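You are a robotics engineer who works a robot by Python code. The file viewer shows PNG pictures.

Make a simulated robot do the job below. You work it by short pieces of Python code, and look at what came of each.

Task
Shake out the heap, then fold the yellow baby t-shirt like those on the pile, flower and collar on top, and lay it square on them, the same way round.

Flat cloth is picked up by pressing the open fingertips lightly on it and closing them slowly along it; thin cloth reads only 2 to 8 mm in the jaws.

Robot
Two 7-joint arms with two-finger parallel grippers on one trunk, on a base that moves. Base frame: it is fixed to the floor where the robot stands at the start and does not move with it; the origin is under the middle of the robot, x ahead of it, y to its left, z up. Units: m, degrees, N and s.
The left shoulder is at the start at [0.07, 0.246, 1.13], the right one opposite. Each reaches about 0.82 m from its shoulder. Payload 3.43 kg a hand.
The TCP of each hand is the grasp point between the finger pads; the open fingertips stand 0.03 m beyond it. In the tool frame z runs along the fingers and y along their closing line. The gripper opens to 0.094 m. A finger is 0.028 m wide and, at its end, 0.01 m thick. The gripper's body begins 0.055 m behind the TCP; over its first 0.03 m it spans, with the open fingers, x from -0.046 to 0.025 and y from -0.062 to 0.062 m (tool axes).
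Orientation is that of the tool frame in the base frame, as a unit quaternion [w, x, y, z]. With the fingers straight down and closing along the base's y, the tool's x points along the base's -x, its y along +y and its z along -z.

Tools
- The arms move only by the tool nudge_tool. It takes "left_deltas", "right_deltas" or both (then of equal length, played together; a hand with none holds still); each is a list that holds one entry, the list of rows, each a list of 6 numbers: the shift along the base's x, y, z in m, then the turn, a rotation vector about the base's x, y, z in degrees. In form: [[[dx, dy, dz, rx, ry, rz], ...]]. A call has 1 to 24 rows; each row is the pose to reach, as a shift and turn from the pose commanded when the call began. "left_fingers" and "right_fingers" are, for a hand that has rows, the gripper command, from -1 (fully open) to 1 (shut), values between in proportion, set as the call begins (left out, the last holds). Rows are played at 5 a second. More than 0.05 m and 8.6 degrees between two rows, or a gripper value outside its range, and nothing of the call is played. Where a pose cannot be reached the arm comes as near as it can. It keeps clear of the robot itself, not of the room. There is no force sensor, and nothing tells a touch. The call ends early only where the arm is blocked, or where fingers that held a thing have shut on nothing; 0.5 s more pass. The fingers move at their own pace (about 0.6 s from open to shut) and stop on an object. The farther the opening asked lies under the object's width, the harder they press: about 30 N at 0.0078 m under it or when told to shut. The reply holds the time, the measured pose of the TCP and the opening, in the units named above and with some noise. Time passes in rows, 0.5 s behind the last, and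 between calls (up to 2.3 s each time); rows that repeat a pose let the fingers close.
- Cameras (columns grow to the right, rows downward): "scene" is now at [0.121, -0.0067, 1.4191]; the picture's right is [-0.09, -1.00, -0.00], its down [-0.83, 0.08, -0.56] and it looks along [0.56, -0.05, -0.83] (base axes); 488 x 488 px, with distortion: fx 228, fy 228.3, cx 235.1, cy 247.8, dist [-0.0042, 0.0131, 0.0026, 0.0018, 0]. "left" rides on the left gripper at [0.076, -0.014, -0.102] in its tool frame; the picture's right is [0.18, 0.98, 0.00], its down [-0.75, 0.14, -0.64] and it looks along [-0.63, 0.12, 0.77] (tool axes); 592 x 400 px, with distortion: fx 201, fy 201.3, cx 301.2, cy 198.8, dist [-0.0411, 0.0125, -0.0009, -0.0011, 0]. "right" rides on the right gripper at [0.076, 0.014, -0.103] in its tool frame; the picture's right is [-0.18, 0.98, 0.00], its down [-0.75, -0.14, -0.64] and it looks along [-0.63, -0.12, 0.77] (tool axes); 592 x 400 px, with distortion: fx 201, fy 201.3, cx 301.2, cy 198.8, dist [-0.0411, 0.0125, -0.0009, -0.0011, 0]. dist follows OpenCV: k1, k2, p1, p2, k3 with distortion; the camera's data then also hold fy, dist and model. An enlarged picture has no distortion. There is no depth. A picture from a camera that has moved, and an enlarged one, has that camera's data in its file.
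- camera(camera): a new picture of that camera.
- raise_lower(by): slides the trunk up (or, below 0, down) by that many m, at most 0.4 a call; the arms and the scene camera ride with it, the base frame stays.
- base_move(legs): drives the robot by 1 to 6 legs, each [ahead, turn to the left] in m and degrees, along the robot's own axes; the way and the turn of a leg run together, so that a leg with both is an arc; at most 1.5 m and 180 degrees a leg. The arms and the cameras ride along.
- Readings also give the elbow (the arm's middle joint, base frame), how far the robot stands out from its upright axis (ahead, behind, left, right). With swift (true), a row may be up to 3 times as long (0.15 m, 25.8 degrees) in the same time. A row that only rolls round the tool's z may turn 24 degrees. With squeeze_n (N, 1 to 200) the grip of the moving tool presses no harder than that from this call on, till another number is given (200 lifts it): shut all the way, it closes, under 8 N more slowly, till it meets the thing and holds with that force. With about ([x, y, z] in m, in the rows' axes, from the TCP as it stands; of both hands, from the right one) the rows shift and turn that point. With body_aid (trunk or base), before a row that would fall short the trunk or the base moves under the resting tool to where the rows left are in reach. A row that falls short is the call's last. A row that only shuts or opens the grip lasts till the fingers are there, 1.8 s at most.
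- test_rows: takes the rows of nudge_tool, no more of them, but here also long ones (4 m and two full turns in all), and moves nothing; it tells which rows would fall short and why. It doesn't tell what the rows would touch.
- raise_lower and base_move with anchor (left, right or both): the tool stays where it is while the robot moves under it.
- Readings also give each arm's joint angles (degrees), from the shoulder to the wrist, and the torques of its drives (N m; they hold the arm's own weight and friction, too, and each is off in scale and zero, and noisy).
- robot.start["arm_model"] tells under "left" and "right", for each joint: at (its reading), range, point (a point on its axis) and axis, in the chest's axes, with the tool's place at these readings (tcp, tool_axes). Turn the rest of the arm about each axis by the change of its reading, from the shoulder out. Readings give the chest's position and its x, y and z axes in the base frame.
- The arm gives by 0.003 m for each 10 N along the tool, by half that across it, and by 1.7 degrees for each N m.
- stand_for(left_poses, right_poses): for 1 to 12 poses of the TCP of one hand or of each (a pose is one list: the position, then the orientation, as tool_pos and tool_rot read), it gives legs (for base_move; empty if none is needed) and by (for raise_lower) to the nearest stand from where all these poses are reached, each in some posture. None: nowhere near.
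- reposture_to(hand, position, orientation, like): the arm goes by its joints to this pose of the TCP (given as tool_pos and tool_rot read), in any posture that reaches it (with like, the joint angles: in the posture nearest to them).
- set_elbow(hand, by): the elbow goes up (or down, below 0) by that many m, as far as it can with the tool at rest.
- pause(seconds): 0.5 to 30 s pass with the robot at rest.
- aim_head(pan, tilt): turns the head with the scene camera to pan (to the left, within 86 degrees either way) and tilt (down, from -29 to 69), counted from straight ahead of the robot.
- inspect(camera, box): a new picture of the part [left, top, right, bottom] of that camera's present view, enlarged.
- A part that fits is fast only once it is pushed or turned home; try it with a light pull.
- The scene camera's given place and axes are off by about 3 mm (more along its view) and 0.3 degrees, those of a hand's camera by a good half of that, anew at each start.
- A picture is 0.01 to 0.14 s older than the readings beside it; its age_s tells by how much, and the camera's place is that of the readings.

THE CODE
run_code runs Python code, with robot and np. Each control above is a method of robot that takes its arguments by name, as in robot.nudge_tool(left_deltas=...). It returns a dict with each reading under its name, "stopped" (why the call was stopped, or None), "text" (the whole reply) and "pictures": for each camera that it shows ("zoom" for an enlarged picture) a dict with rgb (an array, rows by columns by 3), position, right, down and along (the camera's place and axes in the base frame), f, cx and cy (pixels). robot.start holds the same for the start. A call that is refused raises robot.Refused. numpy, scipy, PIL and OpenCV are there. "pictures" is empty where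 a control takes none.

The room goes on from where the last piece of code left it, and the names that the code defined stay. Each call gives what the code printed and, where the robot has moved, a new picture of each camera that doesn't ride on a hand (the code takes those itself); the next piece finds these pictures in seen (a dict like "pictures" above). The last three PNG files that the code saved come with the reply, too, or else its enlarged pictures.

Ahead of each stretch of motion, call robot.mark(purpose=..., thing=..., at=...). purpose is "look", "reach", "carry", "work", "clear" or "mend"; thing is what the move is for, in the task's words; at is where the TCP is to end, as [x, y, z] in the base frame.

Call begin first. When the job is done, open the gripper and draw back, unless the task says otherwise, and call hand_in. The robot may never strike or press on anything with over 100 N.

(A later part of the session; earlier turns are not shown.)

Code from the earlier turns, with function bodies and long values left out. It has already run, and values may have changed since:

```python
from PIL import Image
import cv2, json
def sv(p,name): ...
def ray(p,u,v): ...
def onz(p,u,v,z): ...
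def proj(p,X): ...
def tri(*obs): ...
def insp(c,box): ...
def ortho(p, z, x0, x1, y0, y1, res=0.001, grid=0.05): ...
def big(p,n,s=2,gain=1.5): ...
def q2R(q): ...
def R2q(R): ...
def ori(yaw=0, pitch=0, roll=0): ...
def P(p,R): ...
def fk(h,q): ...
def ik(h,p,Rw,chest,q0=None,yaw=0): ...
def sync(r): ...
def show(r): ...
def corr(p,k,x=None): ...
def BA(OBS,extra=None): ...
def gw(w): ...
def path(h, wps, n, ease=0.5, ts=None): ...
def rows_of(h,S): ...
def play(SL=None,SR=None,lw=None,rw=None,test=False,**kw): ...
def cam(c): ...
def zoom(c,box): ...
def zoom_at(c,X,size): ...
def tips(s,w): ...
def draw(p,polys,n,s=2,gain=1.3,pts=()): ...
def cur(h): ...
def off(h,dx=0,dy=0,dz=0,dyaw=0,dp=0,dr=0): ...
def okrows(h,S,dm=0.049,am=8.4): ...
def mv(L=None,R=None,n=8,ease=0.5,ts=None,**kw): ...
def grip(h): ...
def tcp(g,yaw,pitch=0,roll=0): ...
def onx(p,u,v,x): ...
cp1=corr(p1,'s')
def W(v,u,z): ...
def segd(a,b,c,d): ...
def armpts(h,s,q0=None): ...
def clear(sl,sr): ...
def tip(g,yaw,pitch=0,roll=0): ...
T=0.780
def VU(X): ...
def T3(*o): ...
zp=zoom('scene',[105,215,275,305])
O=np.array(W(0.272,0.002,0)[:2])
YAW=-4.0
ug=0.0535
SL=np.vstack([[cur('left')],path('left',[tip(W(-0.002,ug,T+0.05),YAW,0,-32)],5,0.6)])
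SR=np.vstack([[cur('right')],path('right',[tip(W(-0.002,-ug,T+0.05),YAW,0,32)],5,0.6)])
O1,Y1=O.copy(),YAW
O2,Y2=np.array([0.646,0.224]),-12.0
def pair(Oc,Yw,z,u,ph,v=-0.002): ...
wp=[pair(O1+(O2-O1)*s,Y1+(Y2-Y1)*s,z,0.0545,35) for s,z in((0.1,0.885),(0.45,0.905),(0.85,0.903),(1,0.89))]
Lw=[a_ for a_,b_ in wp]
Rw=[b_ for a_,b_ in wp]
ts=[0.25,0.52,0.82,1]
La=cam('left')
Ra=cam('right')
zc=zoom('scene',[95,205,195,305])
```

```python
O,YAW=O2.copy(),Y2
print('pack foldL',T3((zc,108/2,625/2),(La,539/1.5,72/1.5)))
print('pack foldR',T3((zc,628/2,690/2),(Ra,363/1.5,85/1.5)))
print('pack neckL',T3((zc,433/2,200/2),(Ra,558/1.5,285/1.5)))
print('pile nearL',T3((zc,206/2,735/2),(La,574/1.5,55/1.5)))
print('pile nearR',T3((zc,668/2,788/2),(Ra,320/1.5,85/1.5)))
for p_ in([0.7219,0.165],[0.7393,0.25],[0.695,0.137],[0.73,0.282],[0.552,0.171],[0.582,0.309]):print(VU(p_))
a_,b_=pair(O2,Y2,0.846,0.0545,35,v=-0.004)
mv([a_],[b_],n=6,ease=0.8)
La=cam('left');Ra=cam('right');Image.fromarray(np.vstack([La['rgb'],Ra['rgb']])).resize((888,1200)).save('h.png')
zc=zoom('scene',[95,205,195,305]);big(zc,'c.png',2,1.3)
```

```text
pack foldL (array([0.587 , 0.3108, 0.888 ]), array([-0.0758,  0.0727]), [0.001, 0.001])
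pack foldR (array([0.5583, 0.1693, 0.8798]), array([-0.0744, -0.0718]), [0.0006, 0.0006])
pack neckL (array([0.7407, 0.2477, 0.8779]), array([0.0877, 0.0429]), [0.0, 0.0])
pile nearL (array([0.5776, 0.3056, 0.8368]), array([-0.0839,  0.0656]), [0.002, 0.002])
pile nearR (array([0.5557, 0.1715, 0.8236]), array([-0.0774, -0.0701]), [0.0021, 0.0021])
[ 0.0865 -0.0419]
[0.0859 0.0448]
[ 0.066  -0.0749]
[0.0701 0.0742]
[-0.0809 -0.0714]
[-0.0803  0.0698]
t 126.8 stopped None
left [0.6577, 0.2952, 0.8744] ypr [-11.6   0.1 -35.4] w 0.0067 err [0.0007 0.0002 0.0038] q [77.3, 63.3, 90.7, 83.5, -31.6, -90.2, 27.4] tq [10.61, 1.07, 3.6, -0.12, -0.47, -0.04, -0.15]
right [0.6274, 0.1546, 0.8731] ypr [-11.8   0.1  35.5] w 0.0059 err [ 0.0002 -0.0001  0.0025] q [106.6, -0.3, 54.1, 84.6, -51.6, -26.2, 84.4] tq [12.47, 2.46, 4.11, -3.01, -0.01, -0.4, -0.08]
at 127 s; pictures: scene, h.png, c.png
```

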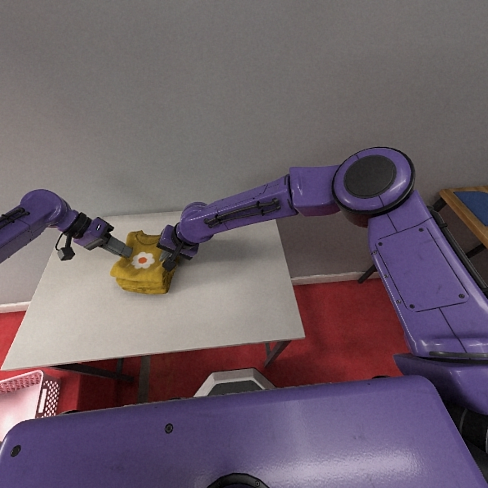

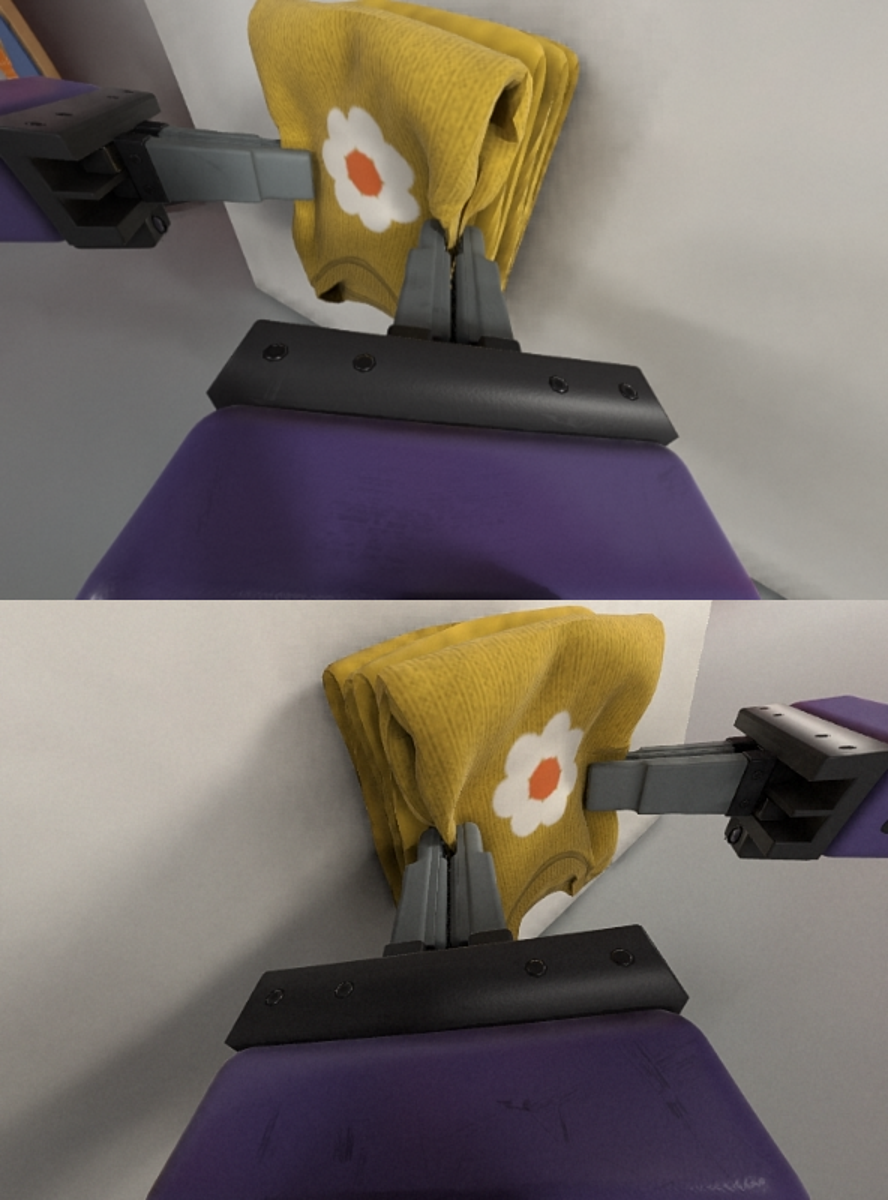

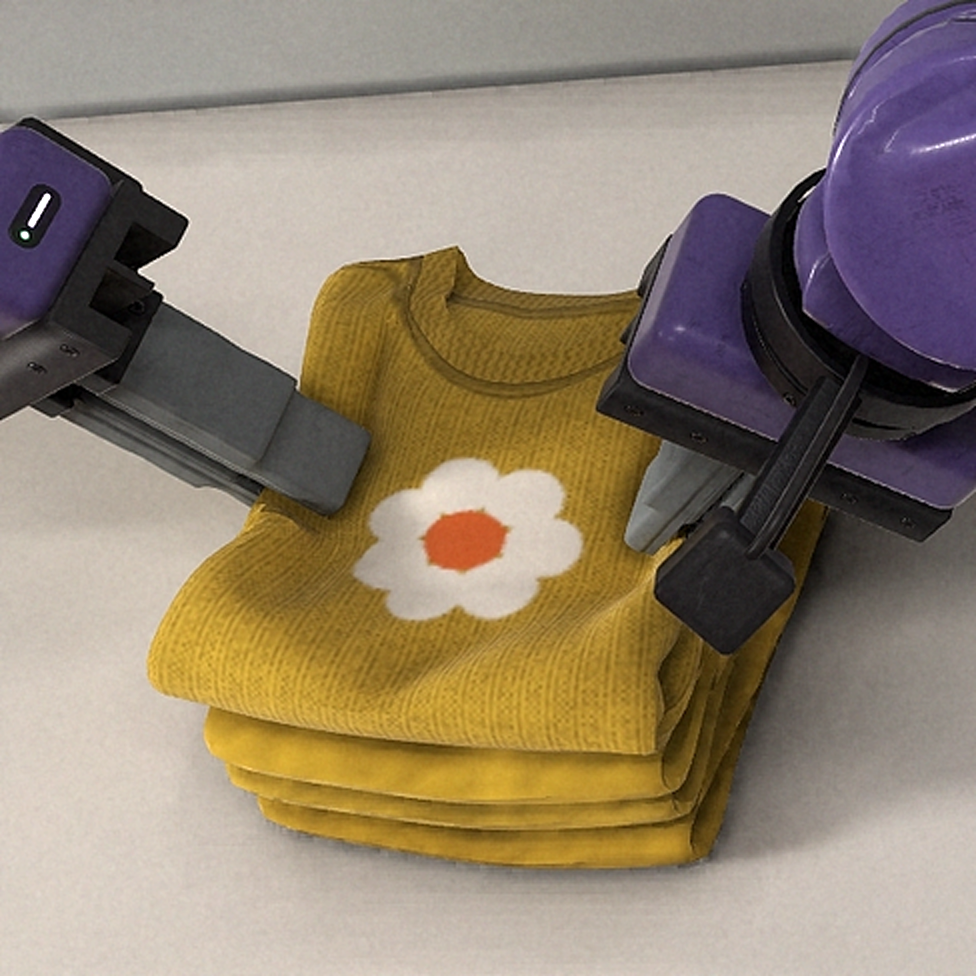

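```python
robot.mark(purpose='clear',thing='folded yellow baby t-shirt',at=pair(O2,Y2,0.92,0.15,25)[0][:3])
a_,b_=pair(O2,Y2,0.8555,0.0555,35,v=-0.004)
mv([a_],[b_],n=1)
wp=[pair(O2,Y2,z,u,ph,v=-0.004) for u,z,ph in((0.07,0.858,35),(0.095,0.862,35),(0.125,0.885,32),(0.15,0.92,25))]
mv([a_ for a_,b_ in wp],[b_ for a_,b_ in wp],n=11,ts=[0.28,0.55,0.78,1],ease=0.3,lw=0.026,rw=0.026)
La=cam('left');Ra=cam('right');Image.fromarray(np.vstack([La['rgb'],Ra['rgb']])).resize((888,1200)).save('h.png')
zc=zoom('scene',[95,205,195,305]);big(zc,'c.png',2,1.3)
```

```text
t 127.6 stopped None
left [0.6579, 0.2957, 0.8797] ypr [-11.8  -0.1 -35.2] w 0.0063 err [ 0.0007 -0.0003 -0.0004] q [78.3, 63.6, 90.5, 84.1, -31.4, -91.1, 28.4] tq [15.56, 0.64, 6.79, -0.82, 0.29, 0.48, -0.09]
right [0.6274, 0.1539, 0.8796] ypr [-11.8  -0.1  35. ] w 0.0059 err [ 0.0004  0.0002 -0.0005] q [107.7, 0.0, 54.5, 85.2, -50.5, -27.4, 84.7] tq [15.78, 2.8, 6.04, -3.53, 0.11, 0.19, 0.04]
t 130.4 stopped None
left [0.6769, 0.3838, 0.9464] ypr [-11.8  -0.1 -25.2] w 0.0263 err [ 0.001  -0.0002 -0.0008] q [87.0, 65.2, 92.3, 76.1, -30.8, -109.2, 34.1] tq [15.87, -0.01, 7.22, -0.15, 0.34, 0.46, -0.08]
right [0.6096, 0.0655, 0.9464] ypr [-12.   -0.2  25.1] w 0.0259 err [ 0.0013 -0.0002 -0.0008] q [122.2, 12.4, 54.3, 100.1, -42.5, -42.1, 88.2] tq [15.03, 2.32, 6.54, -4.73, 0.17, 0.11, 0.02]
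at 130 s; pictures: scene, h.png, c.png
```

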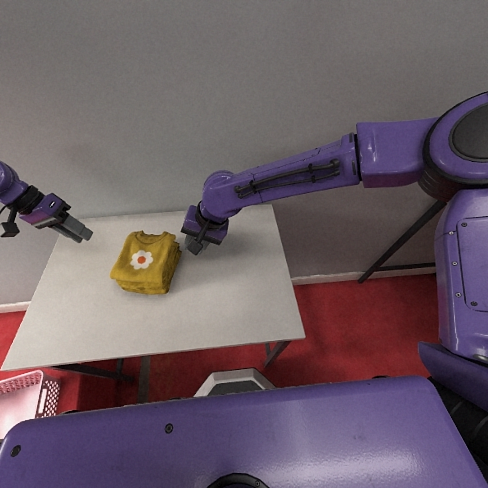

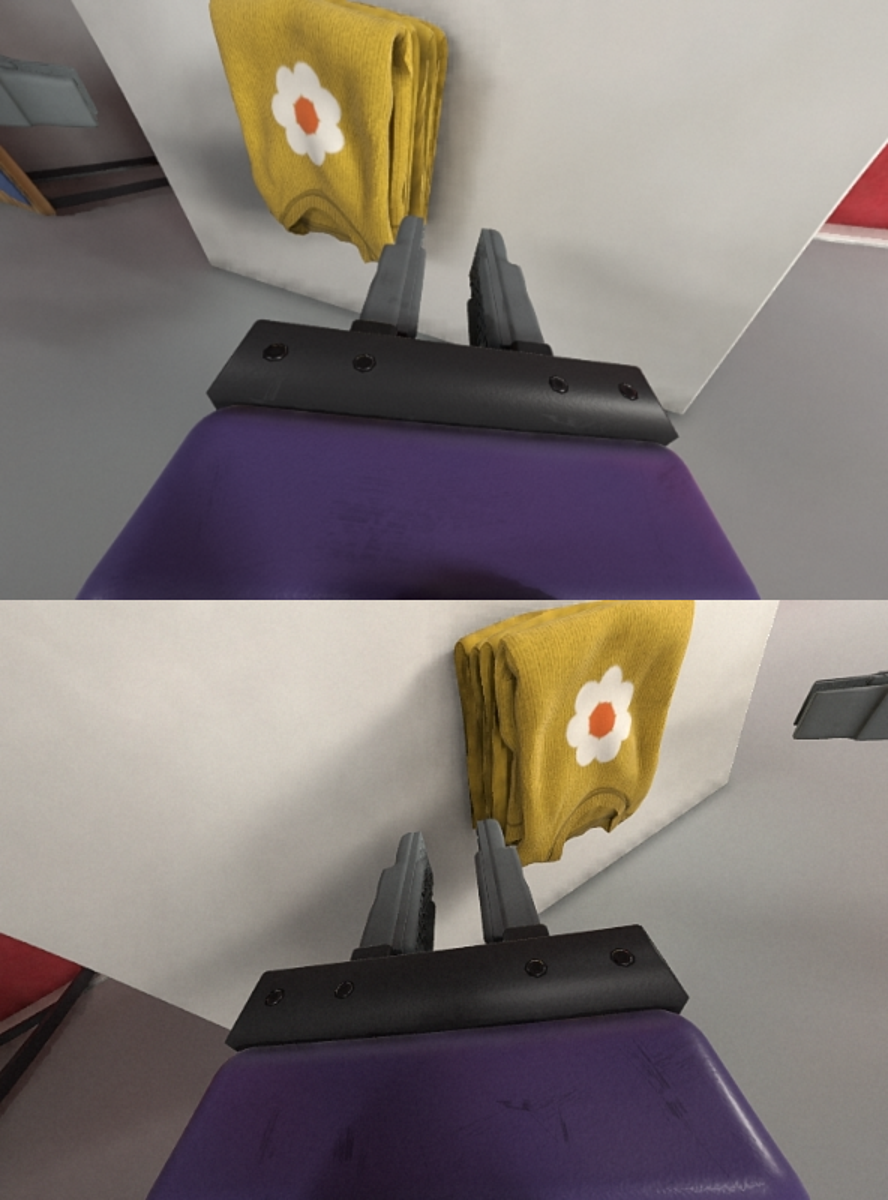

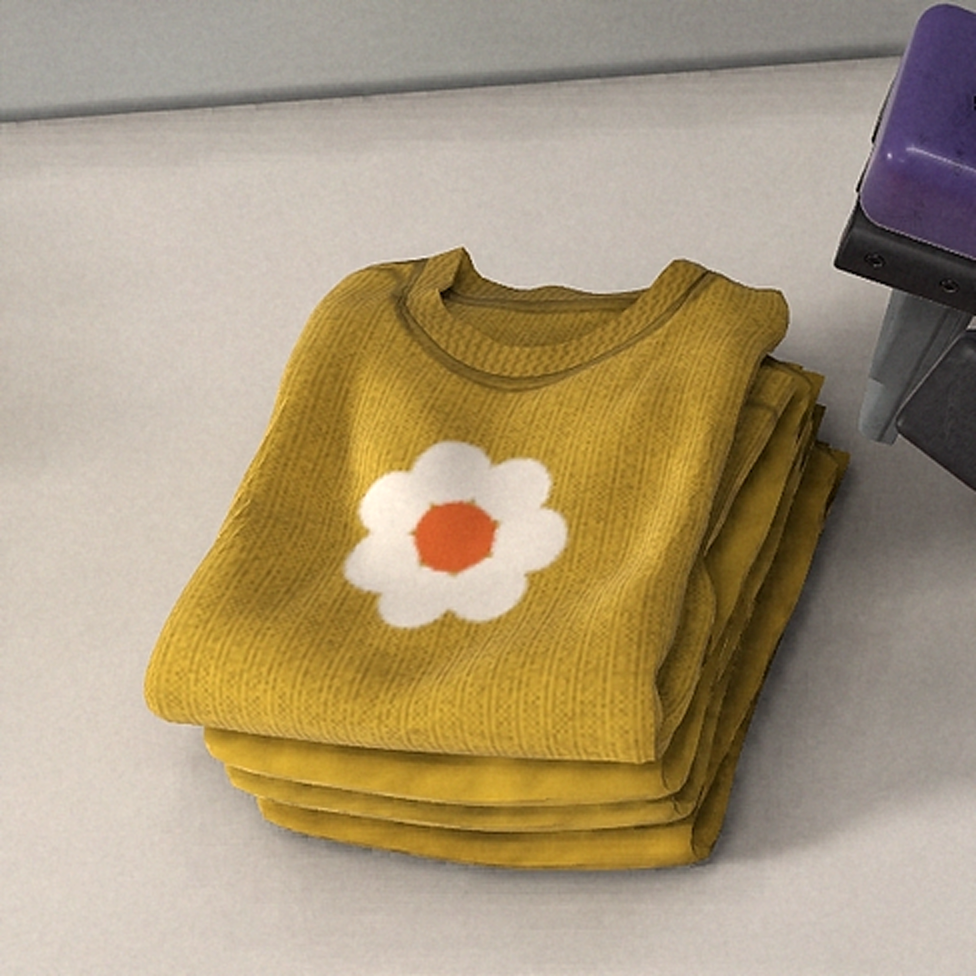

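```python
la=zoom('left',[105,0,375,182]);ra=zoom('right',[245,0,515,182])
big(la,'a.png',2,1.3);big(ra,'b.png',2,1.3)
print('flower',T3((zc,455/2,536/2),(La,306/1.5,115/1.5),(Ra,601/1.5,119/1.5)))
print('foldL',T3((zc,146/2,690/2),(La,408/1.5,28/1.5)))
print('foldR',T3((zc,655/2,755/2),(Ra,499/1.5,45/1.5)))
print('neckL',T3((zc,462/2,248/2),(Ra,608/1.5,232/1.5)))
print('neckR',T3((zc,680/2,260/2),(La,297/1.5,234/1.5)))
print('shR',T3((zc,782/2,293/2),(Ra,525/1.5,264/1.5)))
o1=ortho(zc,0.858,0.52,0.80,0.10,0.36,0.0004);o2=ortho(zp,0.829,0.52,0.80,0.10,0.36,0.0004)
sv({'rgb':np.hstack([o2,o1])},'c.png')
```

```text
flower (array([0.6242, 0.2307, 0.862 ]), array([-0.0227,  0.002 ]), [0.0003, 0.0008, 0.0006])
foldL (array([0.5826, 0.3151, 0.8561]), array([-0.0809,  0.076 ]), [0.0027, 0.0027])
foldR (array([0.5556, 0.1715, 0.8463]), array([-0.0775, -0.0701]), [0.0002, 0.0002])
neckL (array([0.7494, 0.2511, 0.844 ]), array([0.0955, 0.048 ]), [0.0003, 0.0003])
neckR (array([0.7265, 0.1749, 0.8561]), array([ 0.089 , -0.0313]), [0.0003, 0.0003])
shR (array([0.7029, 0.1396, 0.8642]), array([ 0.0732, -0.0707]), [0.0007, 0.0007])
at 130 s; pictures: a.png, b.png, c.png
```

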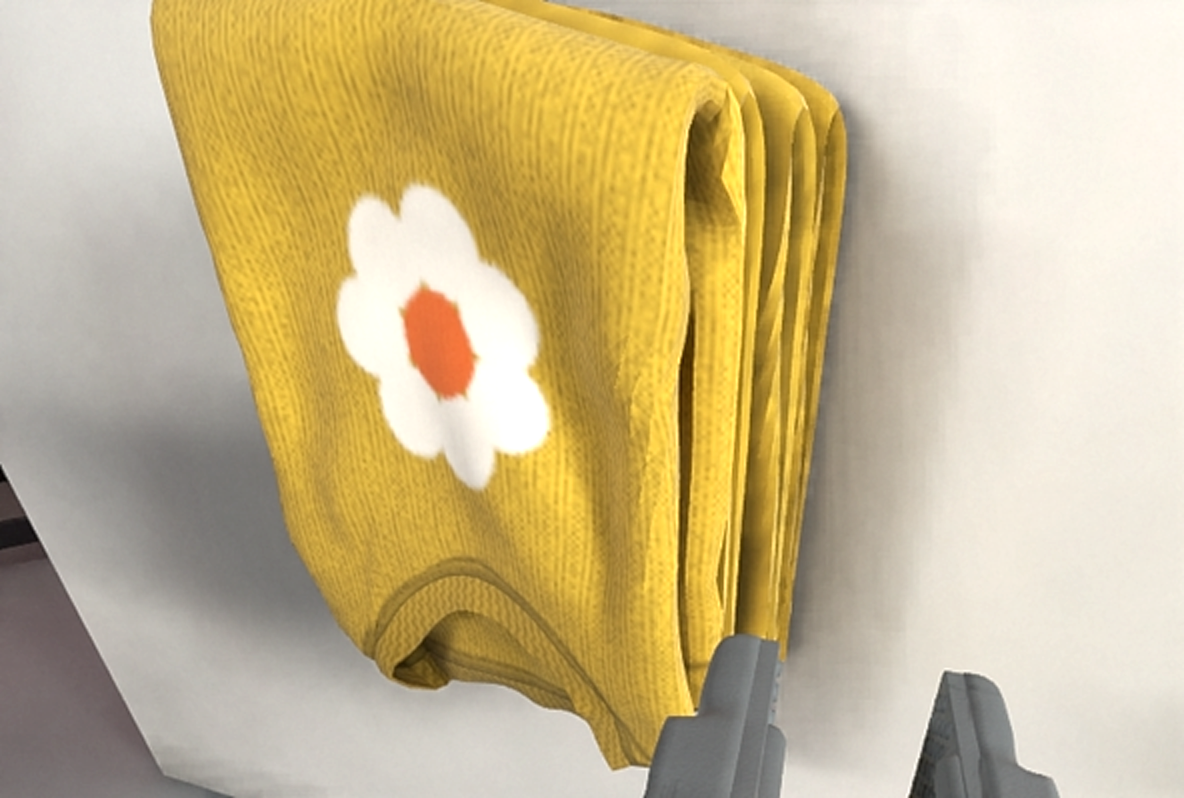

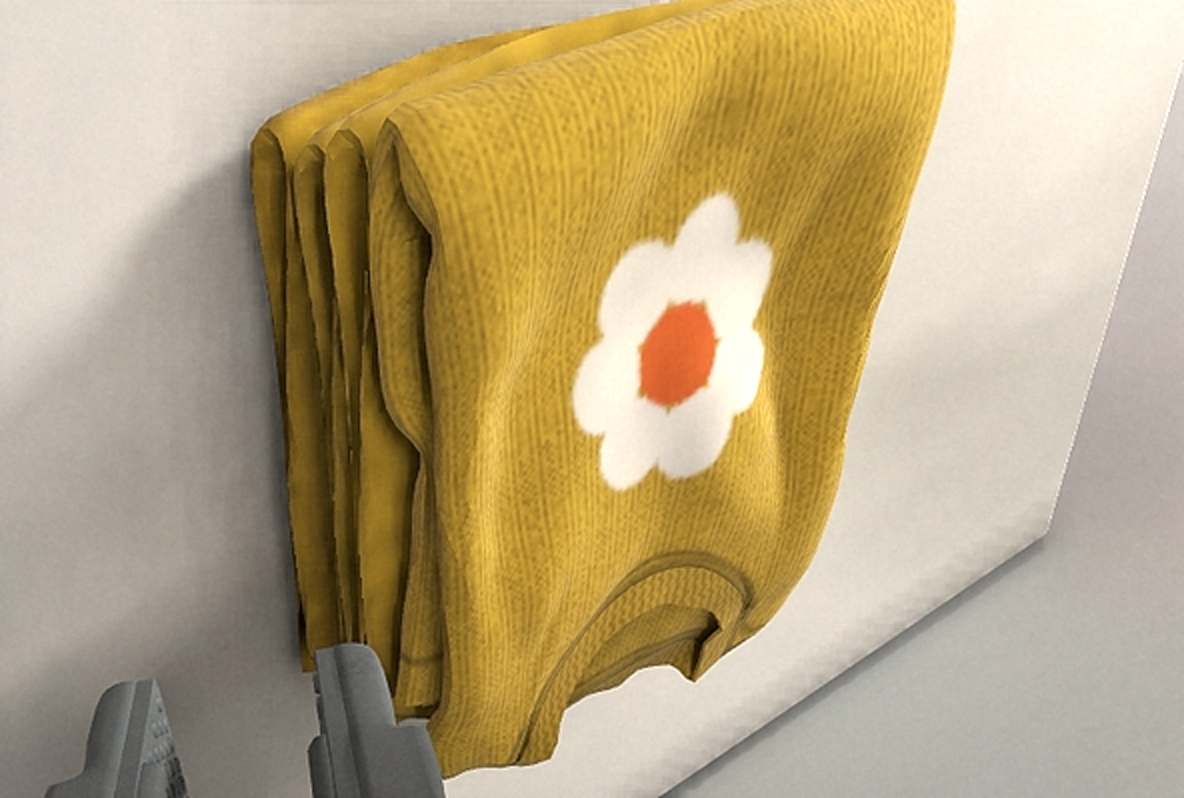

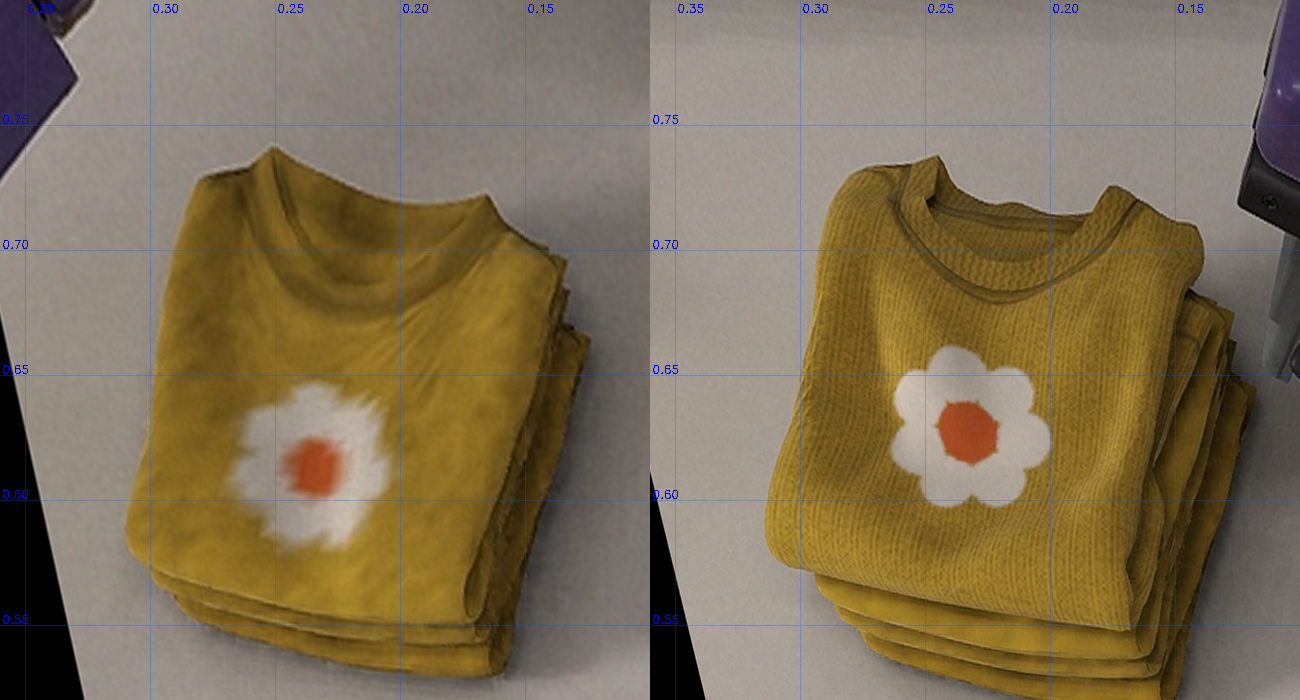

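```python
def match(pA,uvA,pB,curve):
    C=np.array(curve,float)/2;best=None
    for i in range(len(C)-1):
        for s in np.linspace(0,1,25):
            q=C[i]+s*(C[i+1]-C[i]);X,e_=tri((pA,uvA[0]/2,uvA[1]/2),(pB,*q))
            if best is None or e_[0]<best[1]:best=(X,e_[0])
    return VU(best[0]),best[0][2].round(4),best[1]
cl=[(146,680),(160,628),(215,535),(245,480),(272,415),(290,360),(315,305),(350,272)]
cr=[(657,690),(675,620),(692,560),(720,490),(745,410),(765,355),(790,320)]
for uv in[(688,180),(684,280),(678,380),(678,480),(682,600)]:print('L',match(la,uv,zc,cl))
for uv in[(436,230),(426,310),(428,400),(436,500),(442,620)]:print('R',match(ra,uv,zc,cr))
# dense stereo of the top from the two hand cameras, by plane sweep
best=None;zsw=np.arange(0.835,0.895,0.001);cost=[]
for z in zsw:
    A_=cv2.cvtColor(ortho(zc,z,0.54,0.76,0.12,0.33,0.0005,0),cv2.COLOR_RGB2GRAY).astype(np.float32)
    c_=0
    for p in(la,ra):
        B_=cv2.cvtColor(ortho(p,z,0.54,0.76,0.12,0.33,0.0005,0),cv2.COLOR_RGB2GRAY).astype(np.float32)
        hp=lambda I:cv2.GaussianBlur(I,(0,0),1)-cv2.GaussianBlur(I,(0,0),4)
        a1,b1=hp(A_),hp(B_);g=lambda I:cv2.GaussianBlur(I,(0,0),9)
        c_=c_+g(a1*b1)/np.sqrt(g(a1*a1)*g(b1*b1)+1e-3)
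    cost.append(c_)
Z=zsw[np.argmax(cost,0)]
for v in(0.06,0.04,0.02,0,-0.02,-0.04,-0.06):
    row=[]
    for u in(0.06,0.045,0.03,0.015,0,-0.015,-0.03,-0.045,-0.06):
        x,y,_=W(v,u,0);row.append(Z[int((0.76-x)/0.0005),int((0.33-y)/0.0005)])
    print(v,np.round(row,3))
```

```text
L (array([-0.068 ,  0.0735]), np.float64(0.8638), 0.0001)
L (array([-0.0518,  0.0736]), np.float64(0.8635), 0.0001)
L (array([-0.0327,  0.0726]), np.float64(0.8624), 0.0001)
L (array([-0.011 ,  0.0726]), np.float64(0.8603), 0.0002)
L (array([0.019, 0.075]), np.float64(0.8591), 0.0001)
R (array([-0.062 , -0.0756]), np.float64(0.8731), 0.0)
R (array([-0.0469, -0.0692]), np.float64(0.8591), 0.0)
R (array([-0.0276, -0.0662]), np.float64(0.8538), 0.0)
R (array([-0.0065, -0.0694]), np.float64(0.8601), 0.0)
R (array([ 0.0241, -0.0707]), np.float64(0.8627), 0.0)
0.06 [0.858 0.859 0.853 0.858 0.857 0.859 0.86  0.862 0.887]
0.04 [0.864 0.863 0.862 0.86  0.86  0.86  0.862 0.863 0.863]
0.02 [0.84  0.861 0.865 0.855 0.861 0.862 0.839 0.863 0.866]
0 [0.866 0.859 0.865 0.866 0.862 0.862 0.863 0.861 0.866]
-0.02 [0.867 0.86  0.861 0.864 0.862 0.862 0.863 0.861 0.868]
-0.04 [0.87  0.845 0.861 0.862 0.862 0.862 0.862 0.862 0.87 ]
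-0.06 [0.87  0.871 0.85  0.862 0.864 0.863 0.869 0.869 0.869]
at 130 s; pictures: none, as the robot has not moved
```

```python
Lw=[[0.55,0.40,1.05,-5,0,0]];Rw=[[0.52,-0.17,1.05,-5,0,0]]
robot.mark(purpose='clear',thing='pile of yellow baby t-shirts',at=Rw[0][:3])
mv(Lw,Rw,n=9,lw=0.094,rw=0.094)
zf=zoom('scene',[95,205,195,305]);big(zf,'a.png',2,1.3)
print('change since release',np.abs(zf['rgb'][110:440,60:400].astype(int)-zc['rgb'][110:440,60:400]).mean())
print('pile bottom corner now',onz(zf,712/2,860/2,0.78).round(3),'before',onz(cp1,678/2,797/2,0.78).round(3))
```

```text
t 133.0 stopped None
left [0.5509, 0.4, 1.0494] ypr [-4.9 -0.   0.3] w 0.0936 err [ 0.0009  0.     -0.0006] q [105.3, 86.2, 92.6, 114.8, -31.7, -134.3, 74.8] tq [9.61, -3.42, 7.08, -1.0, -0.01, 0.36, -0.09]
right [0.5211, -0.1691, 1.0489] ypr [-5.   0.2  0. ] w 0.094 err [ 0.0011  0.0009 -0.0011] q [154.5, 43.5, 42.8, 126.4, -27.0, -85.9, 87.7] tq [9.38, -2.86, 4.53, -5.58, 0.07, -0.2, -0.05]
change since release 5.167225193107546
pile bottom corner now [0.552 0.172 0.78 ] before [0.55  0.173 0.78 ]
at 133 s; pictures: scene, a.png
```

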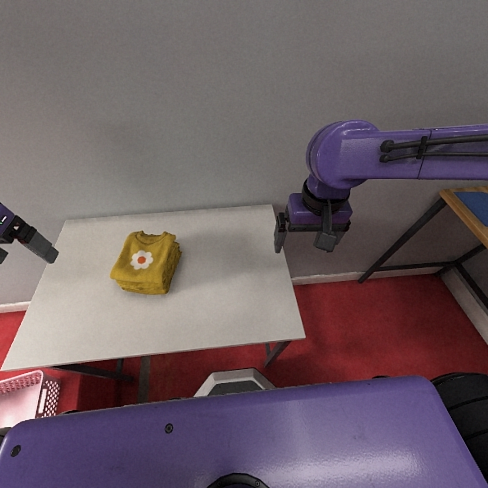

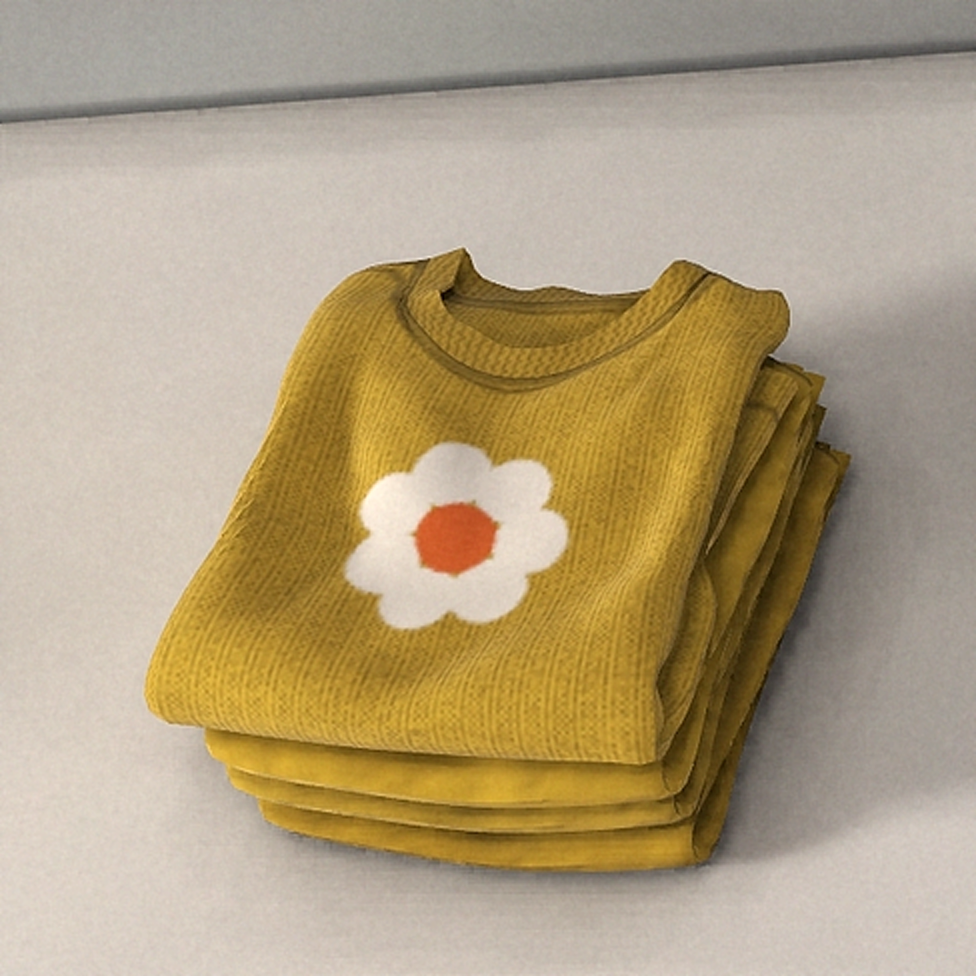

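Request:
hand_in()

```text
Handed in.
```

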